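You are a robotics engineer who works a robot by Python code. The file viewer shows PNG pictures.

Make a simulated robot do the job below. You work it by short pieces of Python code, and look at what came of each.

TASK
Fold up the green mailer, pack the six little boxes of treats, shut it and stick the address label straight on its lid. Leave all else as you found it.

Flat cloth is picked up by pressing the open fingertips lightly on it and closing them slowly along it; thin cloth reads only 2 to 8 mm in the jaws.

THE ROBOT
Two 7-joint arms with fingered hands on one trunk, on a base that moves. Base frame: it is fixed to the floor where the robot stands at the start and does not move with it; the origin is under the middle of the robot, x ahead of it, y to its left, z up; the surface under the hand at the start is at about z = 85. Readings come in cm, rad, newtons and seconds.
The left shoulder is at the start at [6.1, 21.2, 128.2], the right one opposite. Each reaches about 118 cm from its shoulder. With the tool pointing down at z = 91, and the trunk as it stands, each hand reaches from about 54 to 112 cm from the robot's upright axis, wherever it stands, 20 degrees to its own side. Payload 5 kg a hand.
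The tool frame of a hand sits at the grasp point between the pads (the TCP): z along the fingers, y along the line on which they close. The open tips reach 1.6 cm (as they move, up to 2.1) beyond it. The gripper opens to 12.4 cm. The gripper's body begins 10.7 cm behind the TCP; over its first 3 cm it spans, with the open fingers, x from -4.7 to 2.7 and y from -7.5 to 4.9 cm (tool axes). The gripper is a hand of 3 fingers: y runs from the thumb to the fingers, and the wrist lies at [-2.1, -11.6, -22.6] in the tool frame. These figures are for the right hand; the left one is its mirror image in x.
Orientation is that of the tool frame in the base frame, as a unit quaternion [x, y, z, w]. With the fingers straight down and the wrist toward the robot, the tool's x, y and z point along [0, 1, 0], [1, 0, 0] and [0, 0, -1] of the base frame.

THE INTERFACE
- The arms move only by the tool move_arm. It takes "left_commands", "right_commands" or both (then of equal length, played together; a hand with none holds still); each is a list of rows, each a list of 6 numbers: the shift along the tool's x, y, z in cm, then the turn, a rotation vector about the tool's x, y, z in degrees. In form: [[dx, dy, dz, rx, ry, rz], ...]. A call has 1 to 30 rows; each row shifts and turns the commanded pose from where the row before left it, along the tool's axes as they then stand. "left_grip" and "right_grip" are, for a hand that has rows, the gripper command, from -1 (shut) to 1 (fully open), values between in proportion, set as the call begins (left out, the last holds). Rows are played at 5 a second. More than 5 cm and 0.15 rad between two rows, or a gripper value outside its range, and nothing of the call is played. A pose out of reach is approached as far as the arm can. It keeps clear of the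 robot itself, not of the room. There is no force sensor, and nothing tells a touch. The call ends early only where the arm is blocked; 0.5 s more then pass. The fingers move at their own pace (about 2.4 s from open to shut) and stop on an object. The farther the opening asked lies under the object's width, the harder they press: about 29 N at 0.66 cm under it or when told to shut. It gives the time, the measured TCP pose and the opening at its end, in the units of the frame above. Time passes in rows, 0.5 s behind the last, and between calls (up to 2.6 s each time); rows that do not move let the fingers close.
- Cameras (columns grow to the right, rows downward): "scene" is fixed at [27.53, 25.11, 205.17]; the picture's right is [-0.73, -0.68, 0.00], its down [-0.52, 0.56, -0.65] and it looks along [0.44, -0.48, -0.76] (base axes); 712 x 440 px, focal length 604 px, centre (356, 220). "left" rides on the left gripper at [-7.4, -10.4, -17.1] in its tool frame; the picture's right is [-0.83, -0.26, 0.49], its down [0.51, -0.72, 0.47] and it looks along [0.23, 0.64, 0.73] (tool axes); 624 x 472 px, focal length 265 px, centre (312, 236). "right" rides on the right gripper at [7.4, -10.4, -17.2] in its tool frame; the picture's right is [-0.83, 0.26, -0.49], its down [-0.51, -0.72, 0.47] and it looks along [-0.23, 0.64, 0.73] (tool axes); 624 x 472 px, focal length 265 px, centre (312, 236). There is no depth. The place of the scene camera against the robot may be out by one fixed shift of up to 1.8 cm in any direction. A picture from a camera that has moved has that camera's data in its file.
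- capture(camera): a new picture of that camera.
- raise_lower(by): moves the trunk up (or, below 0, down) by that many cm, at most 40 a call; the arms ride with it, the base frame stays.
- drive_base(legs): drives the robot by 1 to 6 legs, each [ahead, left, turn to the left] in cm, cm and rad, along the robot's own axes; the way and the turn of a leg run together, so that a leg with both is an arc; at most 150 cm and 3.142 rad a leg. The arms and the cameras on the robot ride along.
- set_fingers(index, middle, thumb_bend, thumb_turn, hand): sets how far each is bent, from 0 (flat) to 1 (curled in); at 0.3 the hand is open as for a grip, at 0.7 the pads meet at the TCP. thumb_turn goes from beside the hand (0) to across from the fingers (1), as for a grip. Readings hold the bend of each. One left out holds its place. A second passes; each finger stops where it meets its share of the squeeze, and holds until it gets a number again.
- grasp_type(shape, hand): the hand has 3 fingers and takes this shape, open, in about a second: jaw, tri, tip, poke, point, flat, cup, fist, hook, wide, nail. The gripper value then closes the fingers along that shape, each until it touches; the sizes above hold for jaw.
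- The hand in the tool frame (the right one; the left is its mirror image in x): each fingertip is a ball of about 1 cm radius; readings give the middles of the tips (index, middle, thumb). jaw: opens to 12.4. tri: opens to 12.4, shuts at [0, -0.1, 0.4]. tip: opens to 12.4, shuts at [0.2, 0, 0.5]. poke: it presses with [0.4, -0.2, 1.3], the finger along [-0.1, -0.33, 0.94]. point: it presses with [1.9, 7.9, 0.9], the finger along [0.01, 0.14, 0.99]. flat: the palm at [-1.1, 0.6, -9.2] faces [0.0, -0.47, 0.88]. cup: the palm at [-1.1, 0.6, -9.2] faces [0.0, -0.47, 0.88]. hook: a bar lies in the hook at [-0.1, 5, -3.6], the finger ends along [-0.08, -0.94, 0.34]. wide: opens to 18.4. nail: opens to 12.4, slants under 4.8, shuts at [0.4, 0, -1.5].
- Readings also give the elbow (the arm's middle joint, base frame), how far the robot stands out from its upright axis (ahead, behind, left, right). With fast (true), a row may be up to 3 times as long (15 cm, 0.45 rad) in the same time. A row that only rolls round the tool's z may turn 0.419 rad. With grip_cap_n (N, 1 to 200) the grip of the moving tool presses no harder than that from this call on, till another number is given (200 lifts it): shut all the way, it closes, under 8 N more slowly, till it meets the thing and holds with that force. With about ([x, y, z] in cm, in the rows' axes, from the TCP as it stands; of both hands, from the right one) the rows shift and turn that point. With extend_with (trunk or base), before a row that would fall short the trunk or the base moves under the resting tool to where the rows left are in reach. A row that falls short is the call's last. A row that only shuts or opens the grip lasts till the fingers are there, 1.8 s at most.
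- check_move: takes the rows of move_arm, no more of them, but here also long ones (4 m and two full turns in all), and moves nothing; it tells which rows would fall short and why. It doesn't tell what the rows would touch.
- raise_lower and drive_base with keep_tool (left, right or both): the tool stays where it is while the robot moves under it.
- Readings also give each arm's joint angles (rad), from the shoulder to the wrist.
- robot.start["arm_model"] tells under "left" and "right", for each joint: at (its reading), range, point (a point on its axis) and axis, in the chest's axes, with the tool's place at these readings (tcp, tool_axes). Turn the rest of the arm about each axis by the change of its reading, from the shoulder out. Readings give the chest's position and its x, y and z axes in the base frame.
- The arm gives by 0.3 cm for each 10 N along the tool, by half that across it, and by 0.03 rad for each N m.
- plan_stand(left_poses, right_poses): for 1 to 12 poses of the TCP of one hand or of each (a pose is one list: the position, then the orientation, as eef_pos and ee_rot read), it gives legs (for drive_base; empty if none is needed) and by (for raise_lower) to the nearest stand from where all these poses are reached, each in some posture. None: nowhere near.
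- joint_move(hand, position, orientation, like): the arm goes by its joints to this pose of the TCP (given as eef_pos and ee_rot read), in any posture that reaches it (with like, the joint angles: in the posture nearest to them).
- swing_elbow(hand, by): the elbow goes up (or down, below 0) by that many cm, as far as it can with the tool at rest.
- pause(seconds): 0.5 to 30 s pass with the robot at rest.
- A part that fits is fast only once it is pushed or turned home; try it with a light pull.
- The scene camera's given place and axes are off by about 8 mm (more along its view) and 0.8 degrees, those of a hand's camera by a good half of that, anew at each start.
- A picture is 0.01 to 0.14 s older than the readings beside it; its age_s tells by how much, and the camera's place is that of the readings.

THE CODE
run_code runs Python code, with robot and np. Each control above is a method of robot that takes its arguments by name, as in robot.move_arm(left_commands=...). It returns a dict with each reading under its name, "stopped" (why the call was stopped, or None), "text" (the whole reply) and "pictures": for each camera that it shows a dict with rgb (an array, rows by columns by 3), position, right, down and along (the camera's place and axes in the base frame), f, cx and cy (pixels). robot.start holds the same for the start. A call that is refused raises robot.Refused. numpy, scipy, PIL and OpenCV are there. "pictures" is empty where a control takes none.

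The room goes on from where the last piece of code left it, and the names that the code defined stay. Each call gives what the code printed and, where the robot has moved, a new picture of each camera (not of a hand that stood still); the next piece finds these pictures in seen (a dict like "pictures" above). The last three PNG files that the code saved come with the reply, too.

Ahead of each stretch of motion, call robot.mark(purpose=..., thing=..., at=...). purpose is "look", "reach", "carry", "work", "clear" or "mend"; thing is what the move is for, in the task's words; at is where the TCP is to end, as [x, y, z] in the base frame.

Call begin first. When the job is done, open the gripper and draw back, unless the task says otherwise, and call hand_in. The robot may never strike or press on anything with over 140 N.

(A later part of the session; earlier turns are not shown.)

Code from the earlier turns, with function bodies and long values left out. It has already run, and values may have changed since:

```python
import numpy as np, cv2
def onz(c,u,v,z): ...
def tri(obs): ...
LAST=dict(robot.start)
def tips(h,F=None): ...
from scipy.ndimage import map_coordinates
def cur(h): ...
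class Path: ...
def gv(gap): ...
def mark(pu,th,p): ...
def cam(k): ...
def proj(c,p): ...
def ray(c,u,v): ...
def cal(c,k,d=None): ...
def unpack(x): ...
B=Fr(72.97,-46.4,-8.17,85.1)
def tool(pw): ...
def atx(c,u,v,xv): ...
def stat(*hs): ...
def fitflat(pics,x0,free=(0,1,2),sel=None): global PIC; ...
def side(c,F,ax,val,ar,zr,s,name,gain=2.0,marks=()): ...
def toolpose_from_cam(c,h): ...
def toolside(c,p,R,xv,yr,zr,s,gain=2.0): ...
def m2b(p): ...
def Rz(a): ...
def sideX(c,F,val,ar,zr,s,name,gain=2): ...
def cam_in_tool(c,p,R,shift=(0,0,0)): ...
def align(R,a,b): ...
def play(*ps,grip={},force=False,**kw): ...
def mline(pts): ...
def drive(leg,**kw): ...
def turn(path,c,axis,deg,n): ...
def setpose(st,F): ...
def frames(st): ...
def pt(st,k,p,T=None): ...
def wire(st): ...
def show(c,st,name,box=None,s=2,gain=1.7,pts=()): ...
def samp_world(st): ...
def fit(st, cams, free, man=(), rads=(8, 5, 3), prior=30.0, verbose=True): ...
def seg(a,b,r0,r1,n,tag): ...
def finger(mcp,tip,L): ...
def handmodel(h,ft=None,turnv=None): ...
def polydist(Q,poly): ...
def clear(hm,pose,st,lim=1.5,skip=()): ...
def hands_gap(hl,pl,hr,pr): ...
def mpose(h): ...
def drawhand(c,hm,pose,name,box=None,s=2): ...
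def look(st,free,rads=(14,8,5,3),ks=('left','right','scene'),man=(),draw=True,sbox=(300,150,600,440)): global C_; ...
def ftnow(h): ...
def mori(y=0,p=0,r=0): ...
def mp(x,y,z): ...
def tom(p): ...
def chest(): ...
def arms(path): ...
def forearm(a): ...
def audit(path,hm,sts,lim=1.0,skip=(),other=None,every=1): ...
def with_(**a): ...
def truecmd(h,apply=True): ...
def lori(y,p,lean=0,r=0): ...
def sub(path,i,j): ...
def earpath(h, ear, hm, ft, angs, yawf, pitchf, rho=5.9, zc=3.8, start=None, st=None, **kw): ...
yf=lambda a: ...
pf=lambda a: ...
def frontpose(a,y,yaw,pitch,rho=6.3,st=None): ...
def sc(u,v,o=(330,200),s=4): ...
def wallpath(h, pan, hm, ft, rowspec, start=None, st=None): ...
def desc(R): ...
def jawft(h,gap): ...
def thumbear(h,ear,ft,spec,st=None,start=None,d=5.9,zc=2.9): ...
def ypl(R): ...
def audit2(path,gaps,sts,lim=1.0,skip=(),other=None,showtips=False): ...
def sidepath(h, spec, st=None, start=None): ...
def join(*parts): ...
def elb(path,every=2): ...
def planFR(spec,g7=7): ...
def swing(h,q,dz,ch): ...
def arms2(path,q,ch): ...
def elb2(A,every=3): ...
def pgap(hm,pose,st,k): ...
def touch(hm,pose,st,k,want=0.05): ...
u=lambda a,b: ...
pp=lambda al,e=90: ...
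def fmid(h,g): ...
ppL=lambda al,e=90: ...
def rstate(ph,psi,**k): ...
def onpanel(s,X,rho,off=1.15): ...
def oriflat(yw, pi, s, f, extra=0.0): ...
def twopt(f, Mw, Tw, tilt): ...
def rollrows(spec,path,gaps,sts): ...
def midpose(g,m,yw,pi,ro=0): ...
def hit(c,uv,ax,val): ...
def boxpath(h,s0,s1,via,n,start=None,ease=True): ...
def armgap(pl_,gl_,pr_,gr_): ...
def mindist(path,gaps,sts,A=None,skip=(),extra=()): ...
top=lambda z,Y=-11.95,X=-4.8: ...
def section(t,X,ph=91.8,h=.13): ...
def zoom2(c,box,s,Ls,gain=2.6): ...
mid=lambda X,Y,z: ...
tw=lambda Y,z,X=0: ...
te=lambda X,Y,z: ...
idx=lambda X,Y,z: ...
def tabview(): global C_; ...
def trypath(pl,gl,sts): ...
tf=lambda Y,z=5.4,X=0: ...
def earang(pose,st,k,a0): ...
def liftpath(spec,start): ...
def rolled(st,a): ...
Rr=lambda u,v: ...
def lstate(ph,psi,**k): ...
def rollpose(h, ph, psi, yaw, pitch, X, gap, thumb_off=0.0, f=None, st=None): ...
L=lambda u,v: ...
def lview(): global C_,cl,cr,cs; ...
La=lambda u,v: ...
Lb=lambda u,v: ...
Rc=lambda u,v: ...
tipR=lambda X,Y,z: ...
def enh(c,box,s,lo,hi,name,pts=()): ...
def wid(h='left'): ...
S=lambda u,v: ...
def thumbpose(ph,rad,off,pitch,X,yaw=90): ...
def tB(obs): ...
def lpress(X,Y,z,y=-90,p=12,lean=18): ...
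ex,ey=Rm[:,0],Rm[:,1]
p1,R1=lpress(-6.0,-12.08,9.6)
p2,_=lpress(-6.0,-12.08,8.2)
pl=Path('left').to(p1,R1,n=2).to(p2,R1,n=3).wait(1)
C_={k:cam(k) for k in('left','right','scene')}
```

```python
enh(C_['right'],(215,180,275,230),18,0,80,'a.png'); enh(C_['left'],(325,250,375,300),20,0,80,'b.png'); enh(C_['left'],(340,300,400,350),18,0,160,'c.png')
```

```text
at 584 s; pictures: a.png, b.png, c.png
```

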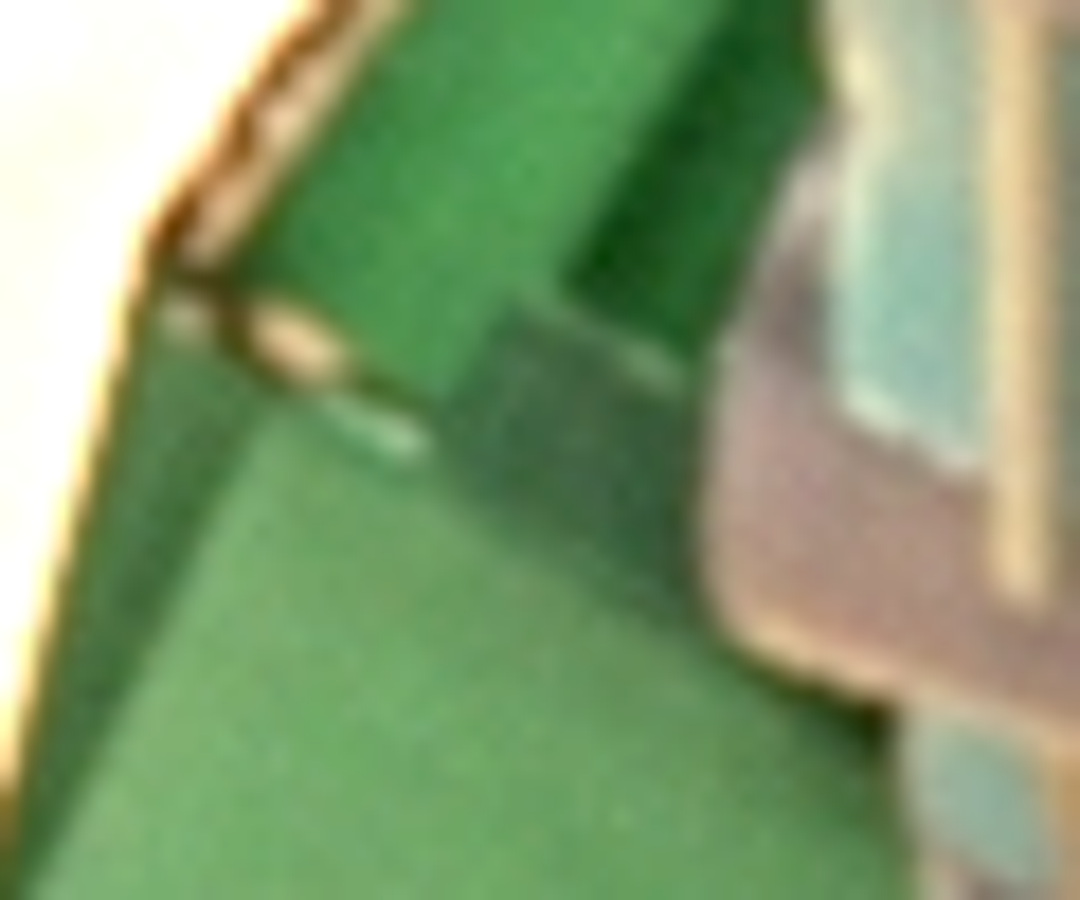

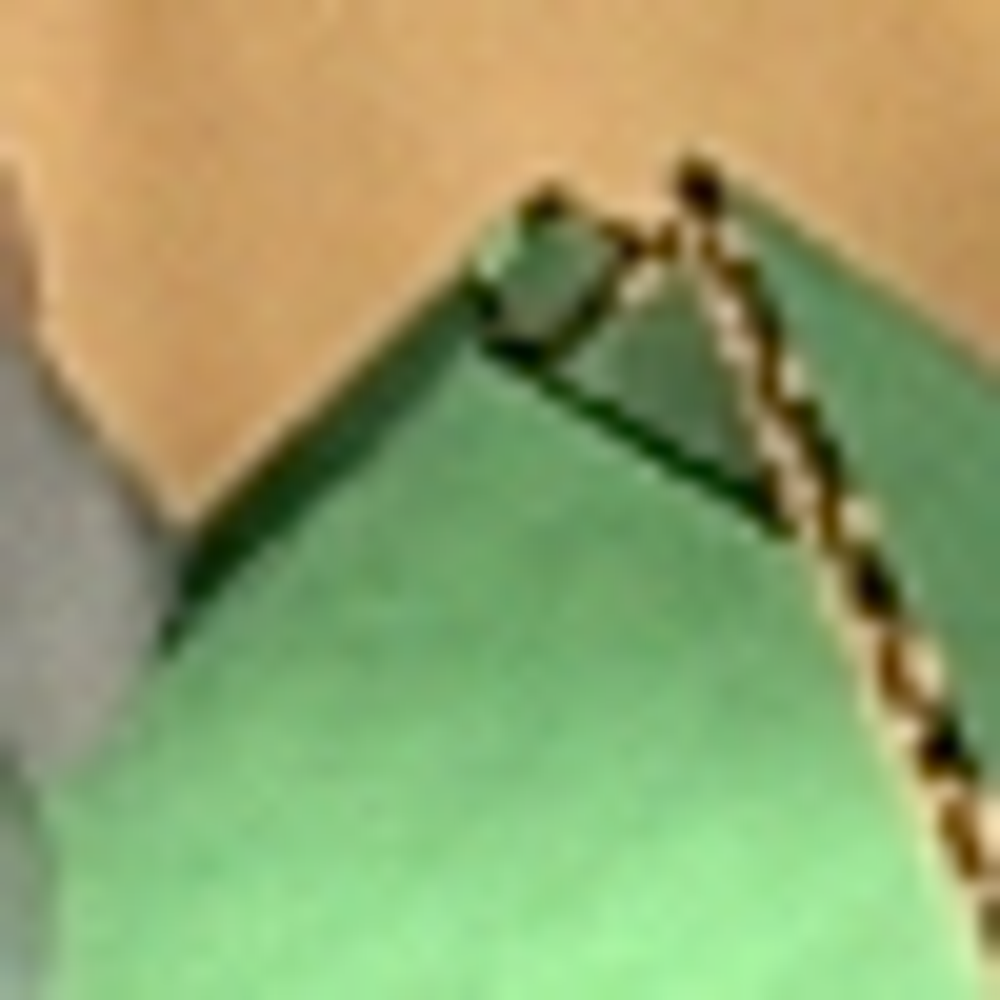

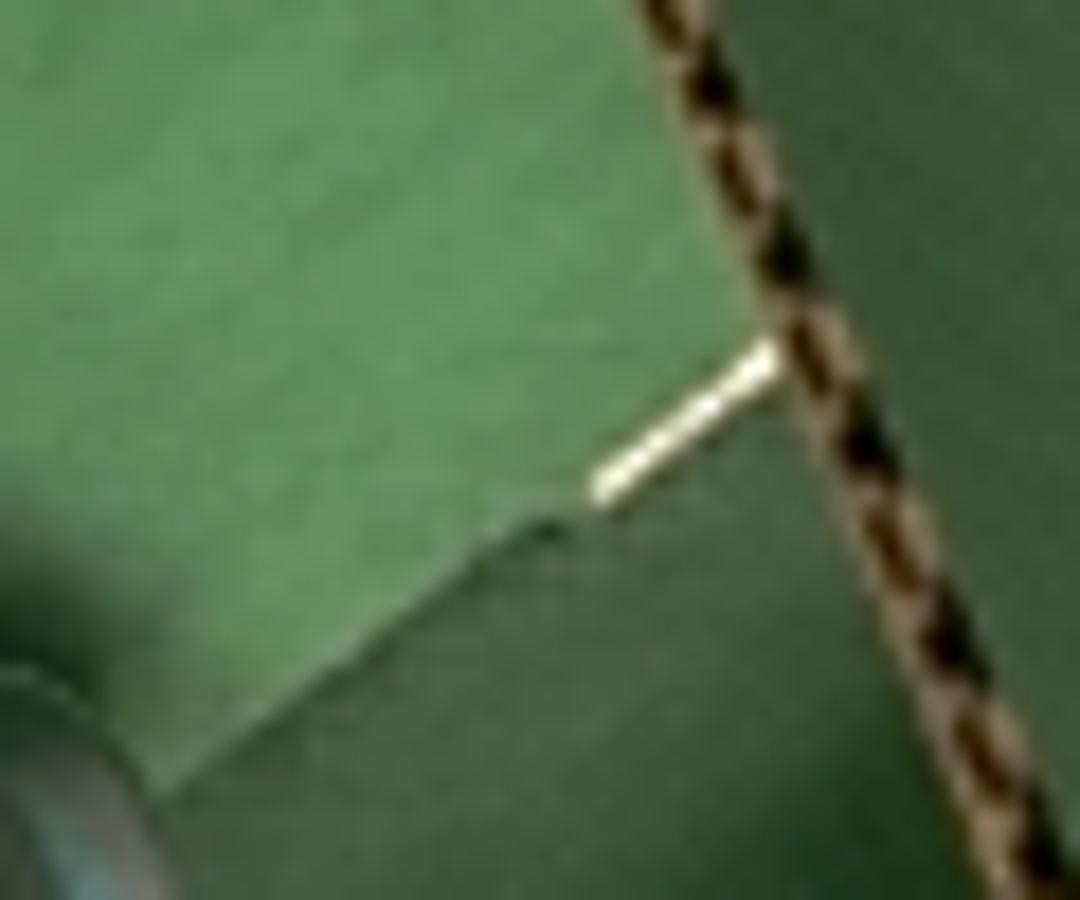

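```python
for nm,a,b in (('ridge',(244.2,196.4),(349,267.25)),('outer',(238.6,205.3),(348.5,263.25))):
    p,e=tri([(C_['right'],*a),(C_['left'],*b)]); print(nm,tom(B.l(p)).round(2),e)
c=C_['left']; print('cam',tom(B.l(c['position'])), tom(B.l(C_['right']['position'])))
# tab: integrate brightness across
im=c['rgb'].astype(float); a=np.array([340+610/18,300+480/18]); b=np.array([340+760/18,300+368/18]); t=(b-a)/np.linalg.norm(b-a); n=np.array([-t[1],t[0]])
s=np.arange(-5,5.01,.5); prof=np.mean([[map_coordinates(im[...,ch],[(q+s[:,None]*n)[:,1]-.5,(q+s[:,None]*n)[:,0]-.5],order=1) for ch in range(3)] for q in np.linspace(a,b,8)],0)
print(prof.round(0))
for z in (0.24,0.6): print(proj(c,B.w(mp(-4,-11.8,z)))@n)
for y in (-11.8,-11.5): print(proj(c,B.w(mp(-4,y,0.24)))@n)
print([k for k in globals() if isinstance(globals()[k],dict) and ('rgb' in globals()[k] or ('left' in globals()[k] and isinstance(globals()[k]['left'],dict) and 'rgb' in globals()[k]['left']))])
import os; print(os.listdir('.'))
```

```text
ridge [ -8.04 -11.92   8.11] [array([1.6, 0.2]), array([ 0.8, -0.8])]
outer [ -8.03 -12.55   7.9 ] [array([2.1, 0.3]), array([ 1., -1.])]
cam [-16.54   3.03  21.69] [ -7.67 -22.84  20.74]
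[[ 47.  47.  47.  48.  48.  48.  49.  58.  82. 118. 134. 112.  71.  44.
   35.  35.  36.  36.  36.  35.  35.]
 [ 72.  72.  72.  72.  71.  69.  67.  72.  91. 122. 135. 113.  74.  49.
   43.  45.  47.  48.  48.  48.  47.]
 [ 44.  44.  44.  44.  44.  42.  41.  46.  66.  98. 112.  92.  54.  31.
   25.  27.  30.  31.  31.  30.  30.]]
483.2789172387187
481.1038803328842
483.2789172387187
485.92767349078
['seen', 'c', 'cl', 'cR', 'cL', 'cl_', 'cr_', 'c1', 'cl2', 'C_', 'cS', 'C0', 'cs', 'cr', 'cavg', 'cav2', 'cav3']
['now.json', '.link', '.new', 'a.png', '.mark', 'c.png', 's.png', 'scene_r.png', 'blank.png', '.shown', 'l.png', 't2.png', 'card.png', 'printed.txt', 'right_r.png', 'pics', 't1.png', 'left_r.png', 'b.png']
at 584 s; pictures: none, as the robot has not moved
```

```python
def seatinfo():
    global C_
    C_={k:cam(k) for k in('left','right','scene')}
    enh(C_['right'],(200,160,360,300),7,0,90,'a.png'); enh(C_['left'],(310,240,410,350),9,0,110,'b.png')
mark('work','right inner wall of the green mailer',cur('right')[0])
r=play(Path('right').wait(4),grip={'right':gv(0.85)},grip_cap_n=6)
stat(); print(wid('right'),tom(tips('right')).round(2),tom(tips('left')).round(2)); seatinfo()
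print(proj(C_['right'],B.w(tips('left'))))
```

```text
left tcp [-7.51 -9.62  9.35] dev [ 0.01 -0.07  0.96] rot dev [-0.62 -0.58 -0.31] gap 0.01 [0.7, 0.71, 0.7, 1.0]
   tips [[-7.97, -10.74, 8.85], [-5.83, -9.87, 9.57], [-7.31, -9.4, 9.1]] elbow [-39.  41.  19.] q [ 1.04  0.31 -1.02  1.68  0.89 -0.93 -0.46]
right tcp [-2.47 -9.27  3.37] dev [ 0.03 -0.24 -0.13] rot dev [-0.17 -0.38  0.32] gap 0.77 [0.68, 0.68, 0.67, 1.0]
   tips [[-3.47, -8.11, 2.89], [-1.14, -7.68, 2.98], [-2.15, -10.82, 2.96]] elbow [-40. -32.  21.] q [ 1.02  0.47 -0.58  1.24  1.36 -1.63 -1.35]
(2.89, 0.77, [0.68, 0.68, 0.67, 1.0]) [[ -0.5  -10.85   2.89]
 [  1.86 -10.94   2.98]
 [  0.2  -13.78   2.96]] [[ -5.46 -12.47   8.85]
 [ -3.18 -12.08   9.57]
 [ -4.53 -11.3    9.1 ]]
[[286.04 218.81]
 [325.43 227.4 ]
 [306.21 211.36]]
at 586 s; pictures: scene, right, a.png, b.png
```

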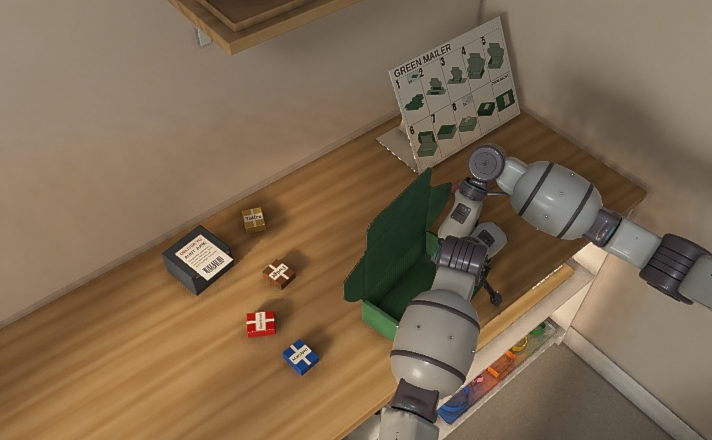

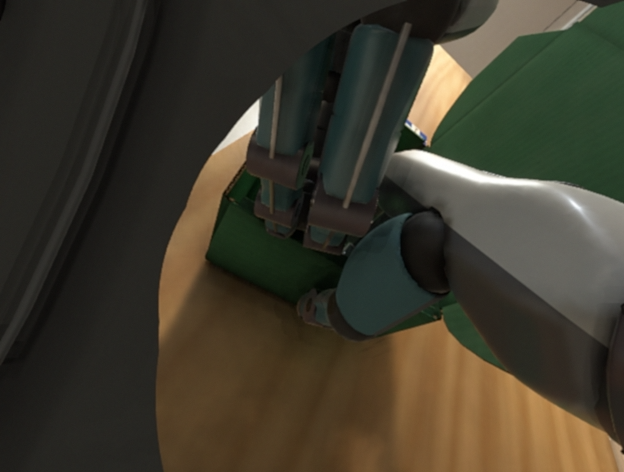

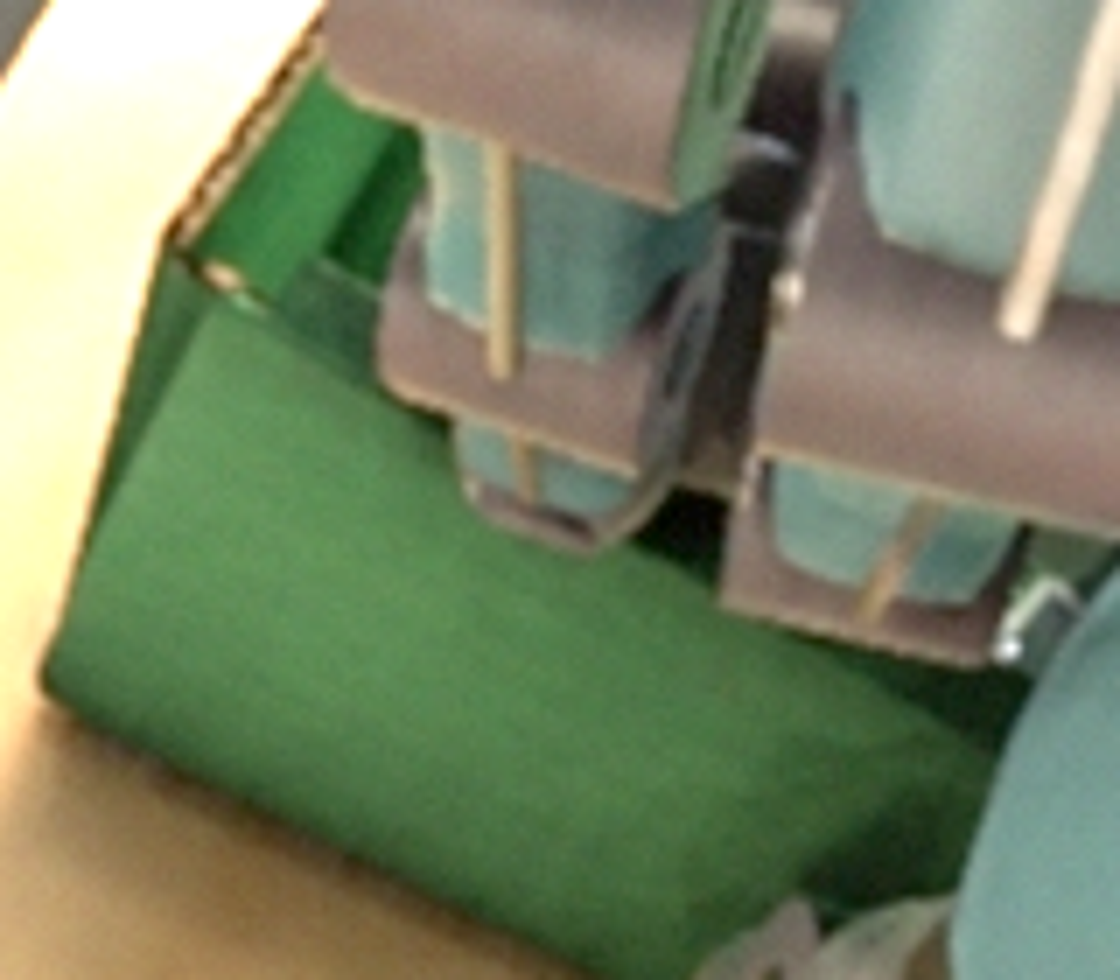

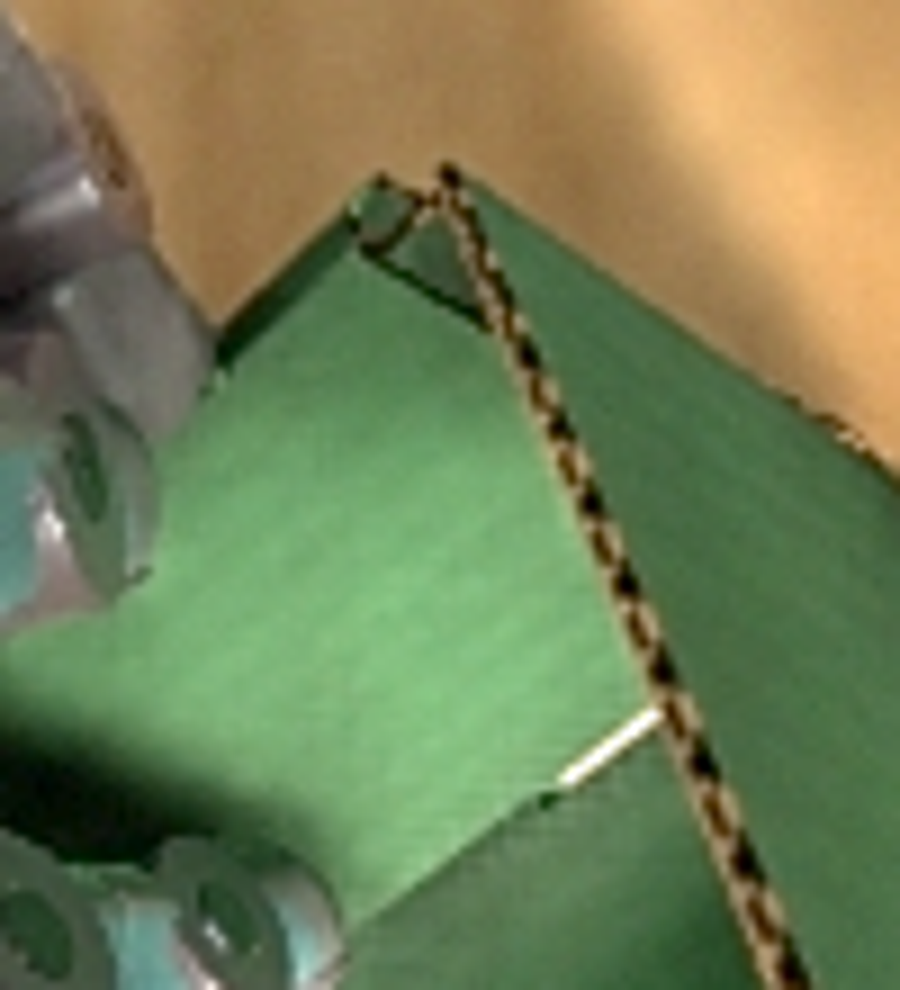

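```python
p0,R0=cur('left')
pl=Path('left').to(p0+[0,0,1.55],R0,n=2).to(p0+[0,0,1.55]+0.6*ey,R0,n=1).to(p0+[0,0,0.15]+0.6*ey,R0,n=3).wait(1)
mark('work','top of the right inner wall of the green mailer',pl.P[-1][0])
r=play(pl)
stat(); print(wid('right'),tom(tips('right')).round(2),tom(tips('left')).round(2)); seatinfo()
```

```text
left tcp [-7.72 -8.96  9.74] dev [-0.07  0.01  1.2 ] rot dev [-1.12 -0.42 -0.29] gap 0.01 [0.7, 0.71, 0.7, 1.0]
   tips [[-8.18, -10.08, 9.25], [-6.03, -9.18, 10.01], [-7.52, -8.74, 9.48]] elbow [-38.  42.  19.] q [ 1.04  0.32 -1.01  1.7   0.9  -0.93 -0.46]
right tcp [-2.39 -9.23  3.49] dev [ 0.1  -0.2  -0.01] rot dev [-0.17 -0.38  0.32] gap 0.66 [0.68, 0.67, 0.68, 1.0]
   tips [[-3.48, -8.09, 2.95], [-1.07, -7.57, 3.05], [-2.08, -10.77, 3.08]] elbow [-40. -32.  21.] q [ 1.02  0.47 -0.59  1.24  1.36 -1.62 -1.36]
(2.92, 0.66, [0.68, 0.67, 0.68, 1.0]) [[ -0.51 -10.84   2.95]
 [  1.95 -10.84   3.05]
 [  0.29 -13.76   3.08]] [[ -5.52 -11.78   9.25]
 [ -3.24 -11.36  10.01]
 [ -4.59 -10.61   9.48]]
at 588 s; pictures: scene, left, a.png, b.png
```

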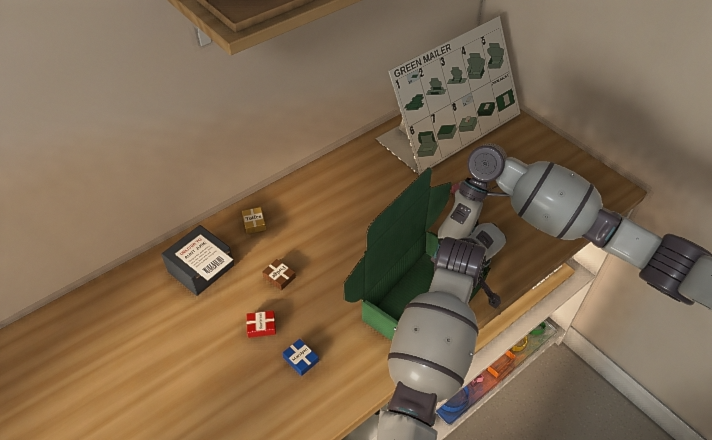

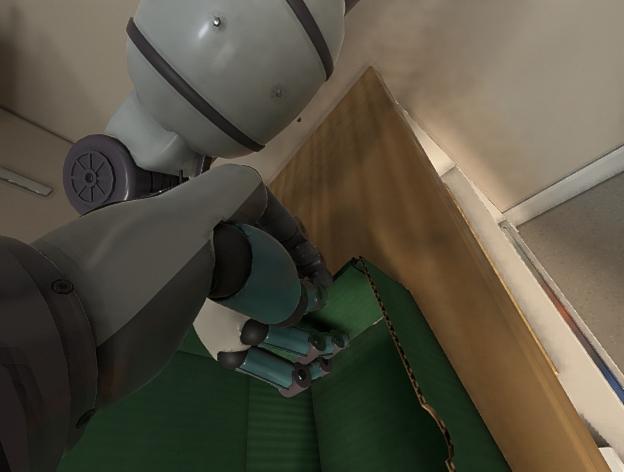

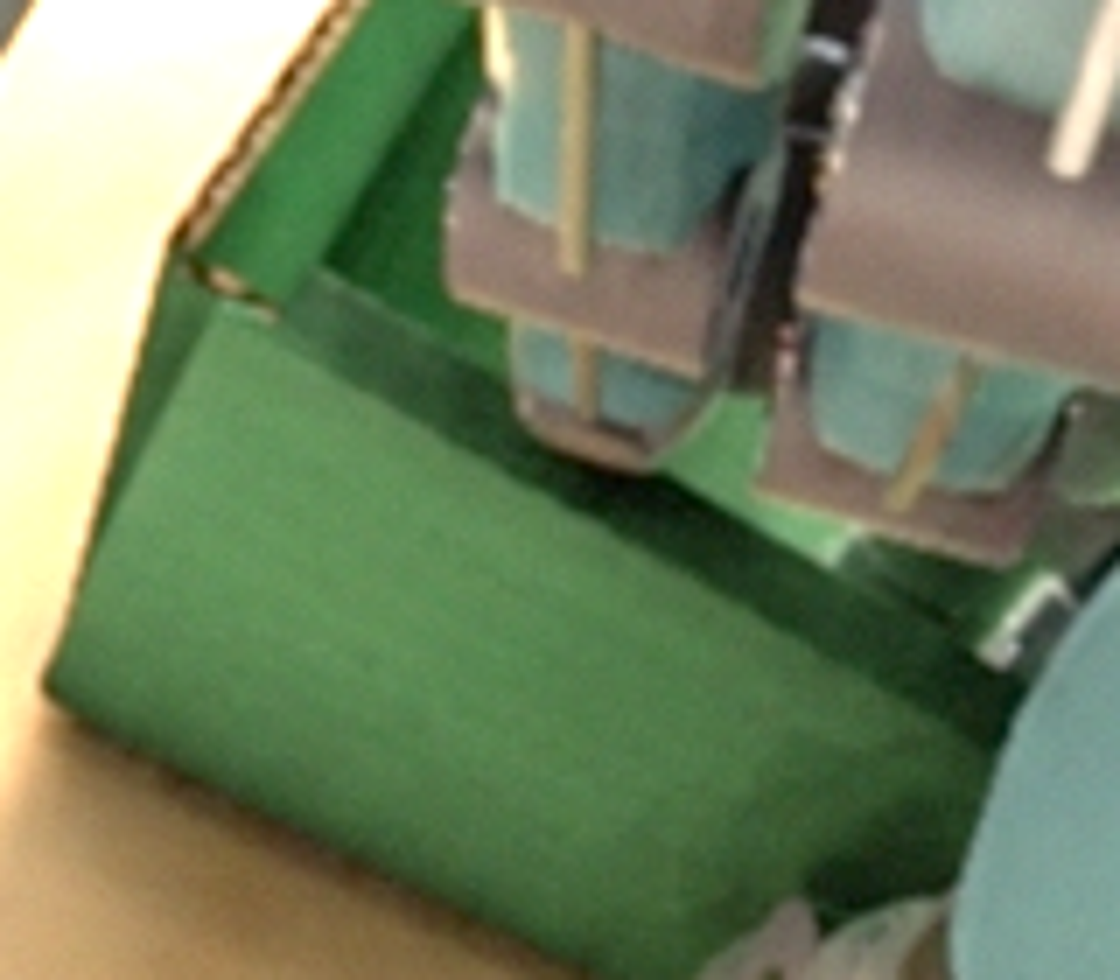

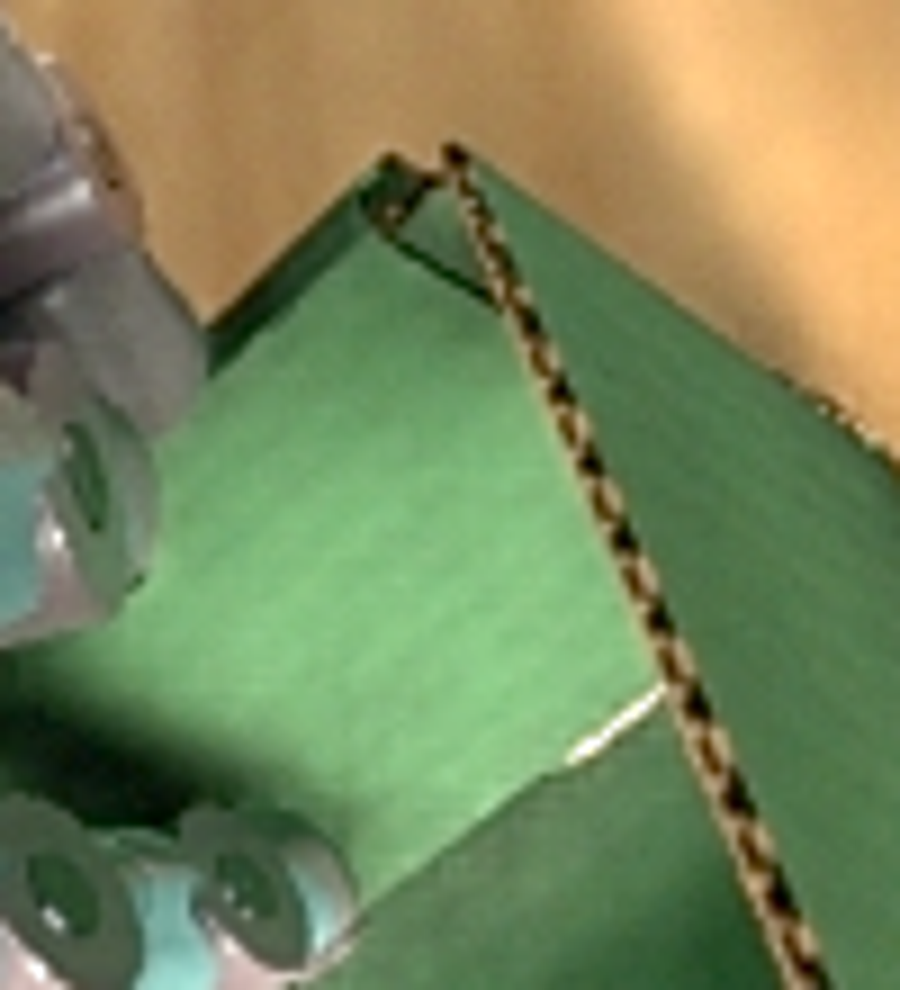

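```python
def tabw(c,a,b):
    im=c['rgb'].astype(float); a=np.array(a,float); b=np.array(b,float); t=(b-a)/np.linalg.norm(b-a); n=np.array([-t[1],t[0]])
    s=np.arange(-5,5.01,.25); prof=np.mean([map_coordinates(im[...,0],[(q+s[:,None]*n)[:,1]-.5,(q+s[:,None]*n)[:,0]-.5],order=1) for q in np.linspace(a,b,8)],0)
    bg=np.interp(s,[-1,1],[prof[:5].mean(),prof[-5:].mean()]); return round(float((prof-bg).clip(0).sum()*.25),1),round(float(prof.max())),round(float(prof[:5].mean())),round(float(prof[-5:].mean()))
print(tabw(C_['left'],(310+585/9,240+748/9),(310+648/9,240+700/9)))
enh(C_['right'],(215,180,275,230),18,0,80,'a.png'); enh(C_['left'],(325,250,375,300),20,0,80,'b.png'); enh(C_['left'],(340,300,400,350),18,0,160,'c.png')
```

```text
(130.1, 112, 50, 33)
at 588 s; pictures: a.png, b.png, c.png
```

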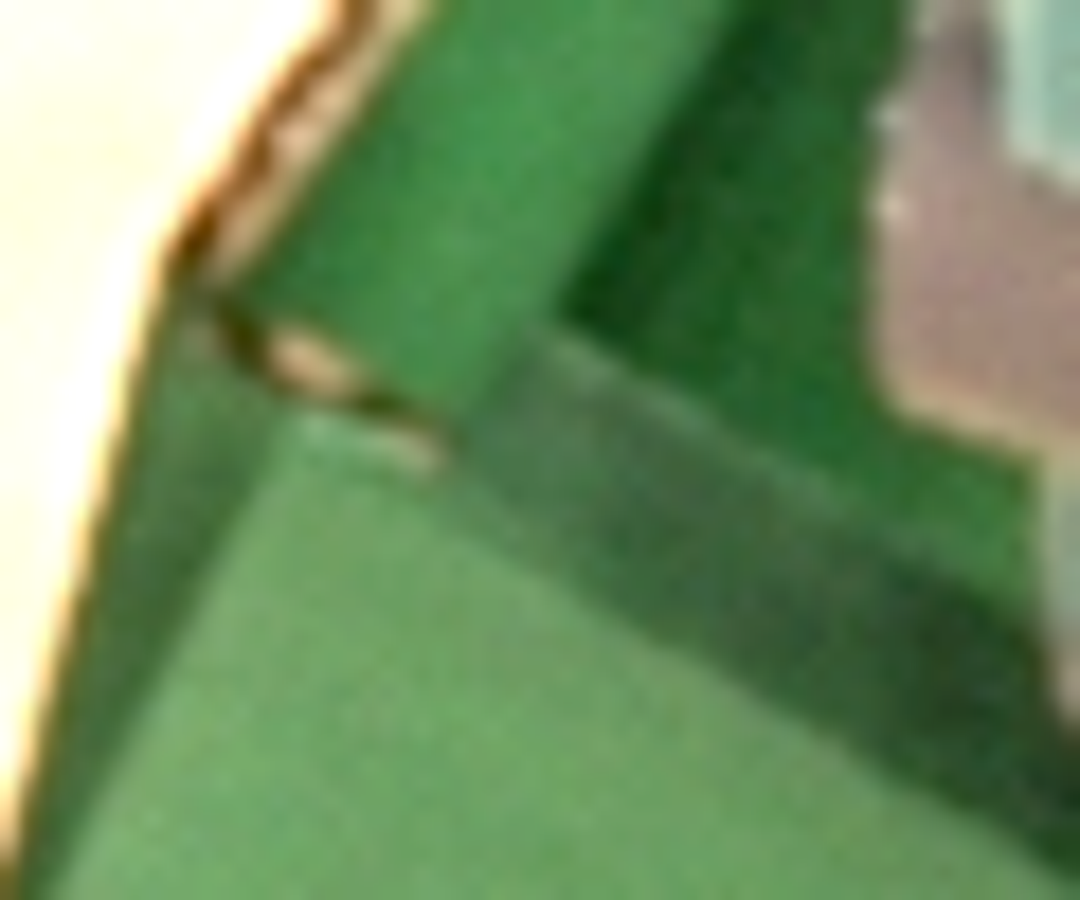

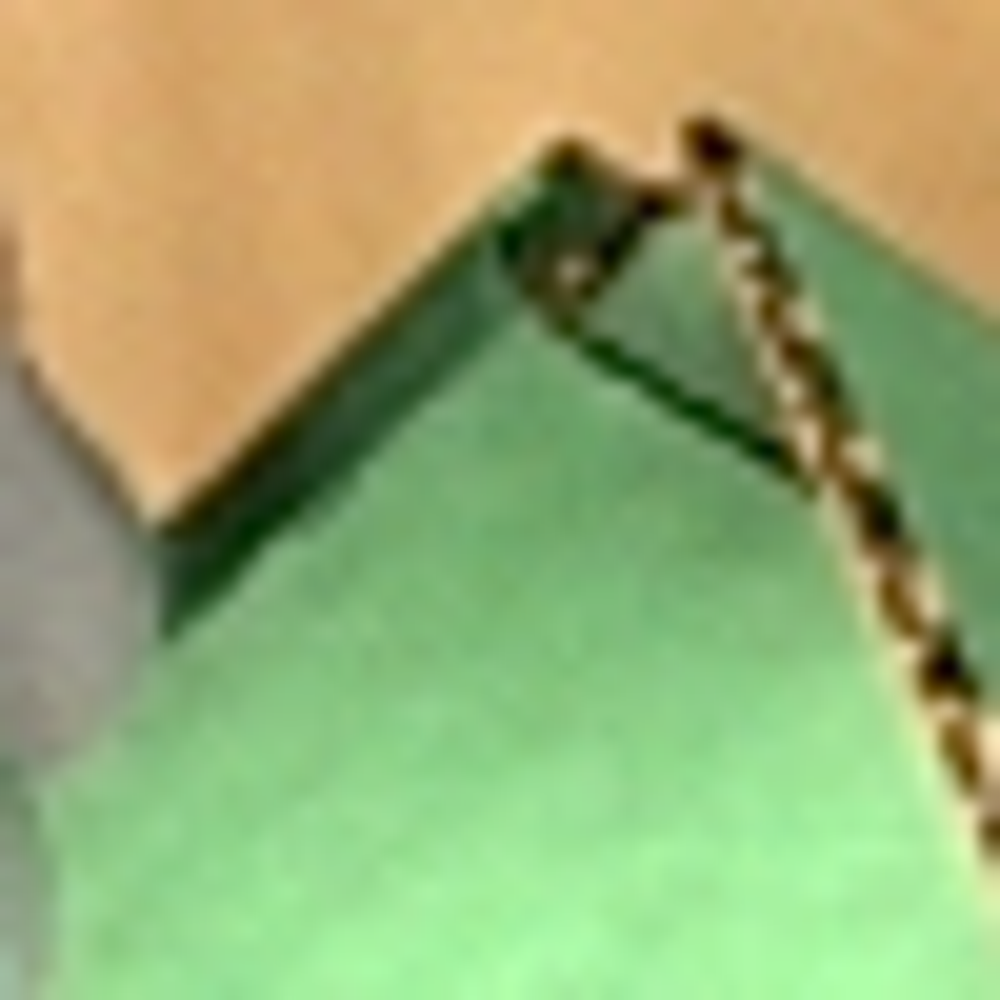

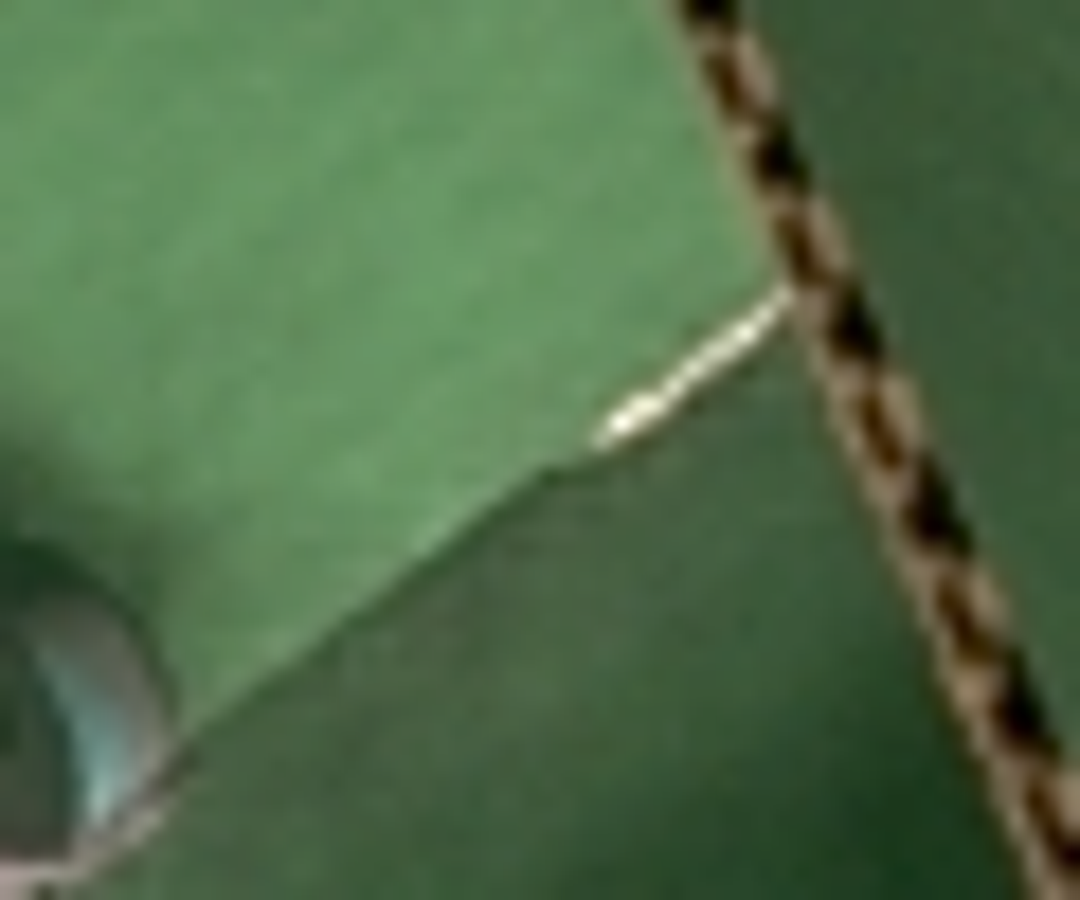

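```python
def seat2():
    global C_
    C_={k:cam(k) for k in('left','right','scene')}
    enh(C_['right'],(215,180,275,230),18,0,80,'a.png'); enh(C_['left'],(325,250,375,300),20,0,80,'b.png'); enh(C_['left'],(340,300,400,350),18,0,160,'c.png')
for nm,a,b in (('ridge',(245,197.9),(351,265.25)),('outer',(239.7,206.1),(349.5,260.5))):
    p,e=tri([(C_['right'],*a),(C_['left'],*b)]); print(nm,tom(B.l(p)).round(2),e)
mark('work','right inner wall of the green mailer',cur('right')[0])
r=play(Path('right').wait(4),grip={'right':gv(0.2)},grip_cap_n=13)
stat(); print(wid('right'),tom(tips('right')).round(2),tom(tips('left')).round(2)); seat2()
print(tabw(C_['left'],(310+585/9,240+748/9),(310+648/9,240+700/9)))
```

```text
ridge [ -8.05 -11.96   8.04] [array([1.7, 0.3]), array([ 0.8, -0.8])]
outer [ -8.04 -12.63   7.96] [array([2.1, 0.3]), array([ 1., -1.])]
left tcp [-7.7  -9.    9.74] dev [-0.05 -0.02  1.2 ] rot dev [-1.02 -0.29 -0.28] gap 0.01 [0.7, 0.71, 0.7, 1.0]
   tips [[-8.24, -10.08, 9.18], [-6.08, -9.08, 9.83], [-7.54, -8.94, 9.57]] elbow [-38.  42.  19.] q [ 1.04  0.32 -1.01  1.7   0.9  -0.94 -0.46]
right tcp [-2.35 -9.26  3.45] dev [ 0.14 -0.23 -0.05] rot dev [-0.06 -0.36  0.32] gap 0.71 [0.7, 0.69, 0.68, 1.0]
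   tips [[-3.34, -8.3, 3.02], [-1.15, -7.74, 3.02], [-2.05, -10.64, 3.18]] elbow [-40. -32.  21.] q [ 1.02  0.47 -0.58  1.24  1.36 -1.62 -1.36]
(2.6, 0.71, [0.7, 0.69, 0.68, 1.0]) [[ -0.42 -11.07   3.02]
 [  1.84 -10.99   3.02]
 [  0.35 -13.63   3.18]] [[ -5.59 -11.76   9.18]
 [ -3.27 -11.25   9.83]
 [ -4.66 -10.8    9.57]]
(177.1, 139, 51, 35)
at 591 s; pictures: scene, a.png, b.png, c.png
```

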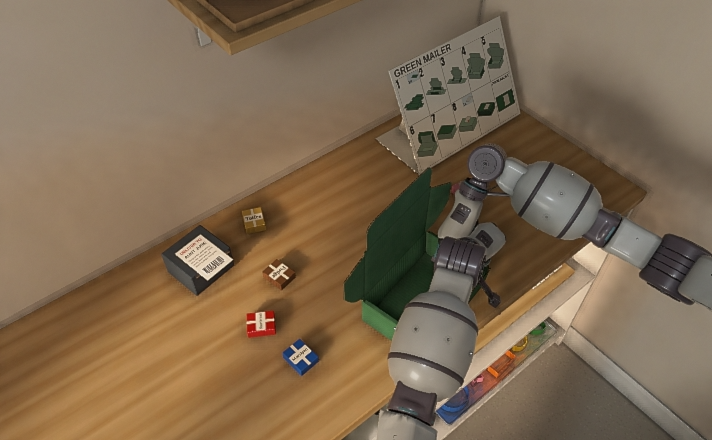

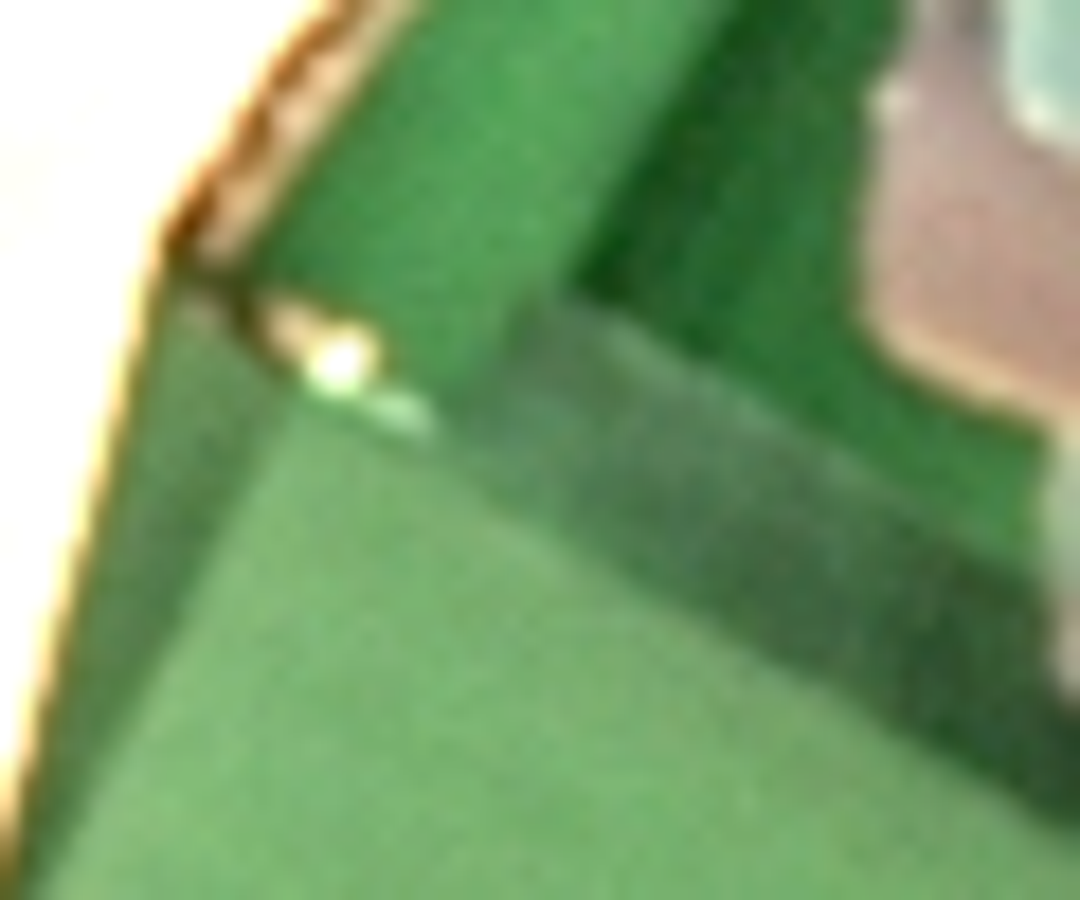

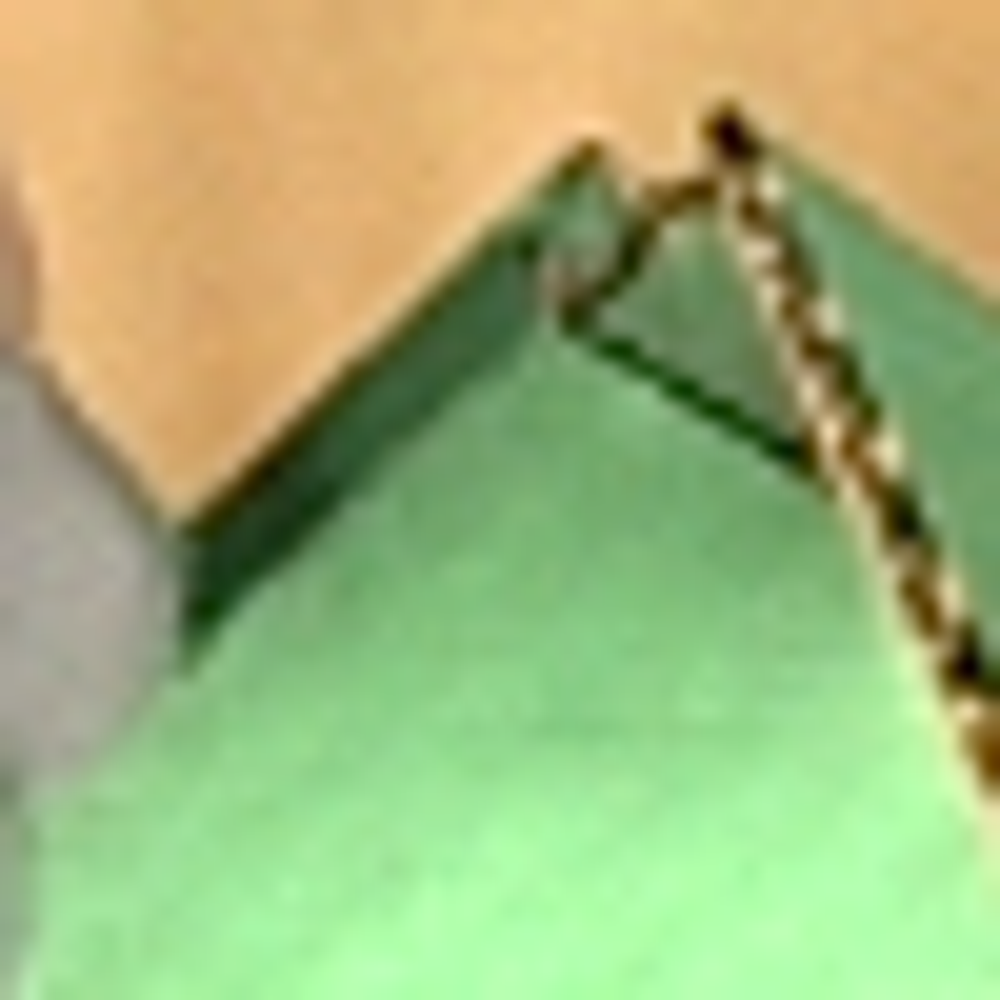

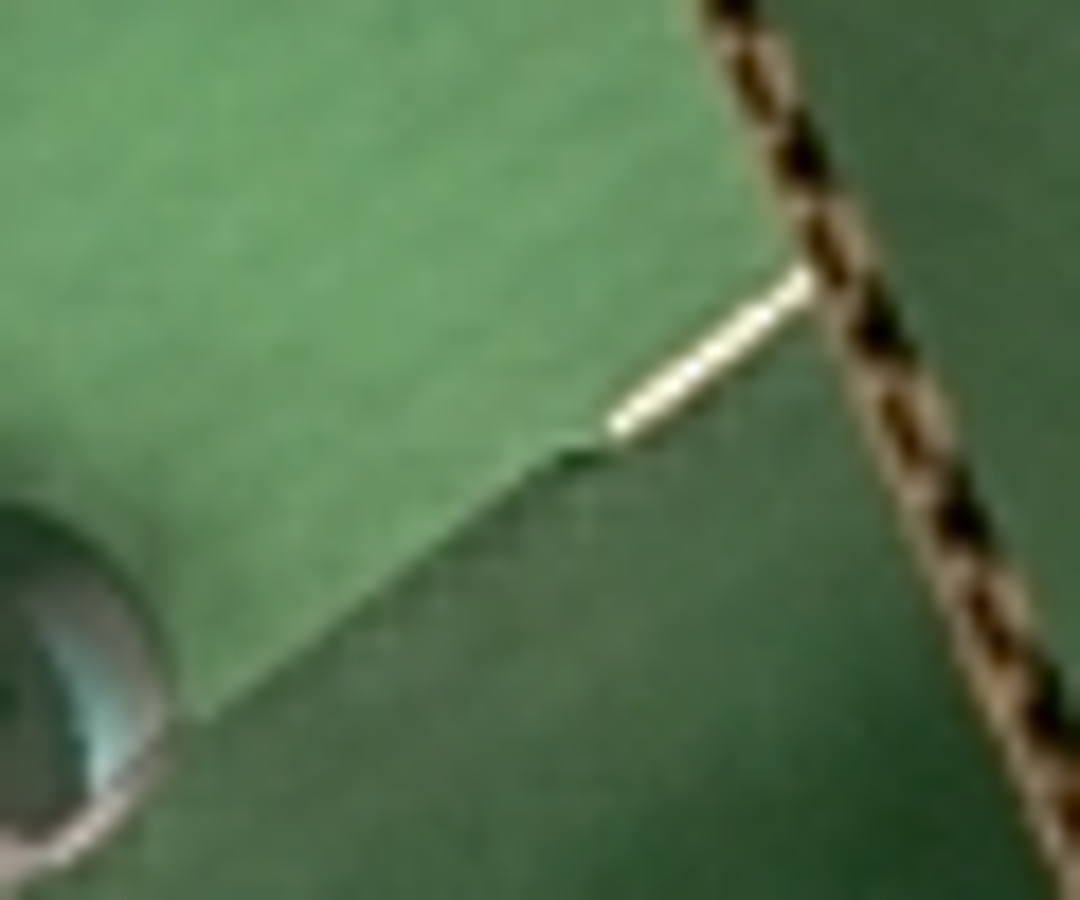

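```python
r=play(Path('right').wait(3),grip={'right':gv(2.0)},grip_cap_n=200)
stat(); print(wid('right'),tom(tips('right')).round(2),tom(tips('left')).round(2)); seat2()
print(tabw(C_['left'],(310+585/9,240+748/9),(310+648/9,240+700/9)))
print(os.listdir('pics')[-30:])
```

```text
left tcp [-7.68 -8.96  9.76] dev [-0.03  0.01  1.22] rot dev [-1.14 -0.41 -0.18] gap 0.01 [0.7, 0.71, 0.7, 1.0]
   tips [[-8.23, -10.05, 9.2], [-6.07, -9.05, 9.85], [-7.52, -8.9, 9.59]] elbow [-38.  42.  19.] q [ 1.04  0.32 -1.01  1.7   0.9  -0.93 -0.46]
right tcp [-2.37 -9.21  3.54] dev [ 0.13 -0.18  0.04] rot dev [-0.17 -0.38  0.32] gap 2.03 [0.64, 0.63, 0.63, 1.0]
   tips [[-3.61, -7.47, 3.01], [-1.34, -7.02, 3.09], [-2.0, -11.32, 3.32]] elbow [-40. -32.  21.] q [ 1.02  0.47 -0.58  1.24  1.36 -1.62 -1.36]
(4.09, 2.03, [0.64, 0.63, 0.63, 1.0]) [[ -0.5  -10.2    3.01]
 [  1.8  -10.24   3.09]
 [  0.24 -14.31   3.32]] [[ -5.57 -11.74   9.2 ]
 [ -3.24 -11.22   9.85]
 [ -4.63 -10.77   9.59]]
(107.7, 97, 46, 29)
['382_right.json', '519_scene.json', '225_left.json', '918_right.png', '313_right.png', '161_left.json', '768_right.json', '274_left.png', '883_left.json', '298_scene.json', '608_right.json', '077_left.json', '906_scene.png', '082_scene.json', '201_right.json', '505_right.json', '733_scene.png', '019_scene.png', '120_left.json', '816_right.json', '012_scene.json', '061_left.png', '636_right.png', '453_scene.json', '604_right.png', '620_scene.png', '636_scene.png', '445_scene.png', '835_right.png', '719_right.png']
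at 597 s; pictures: scene, right, a.png, b.png, c.png
```

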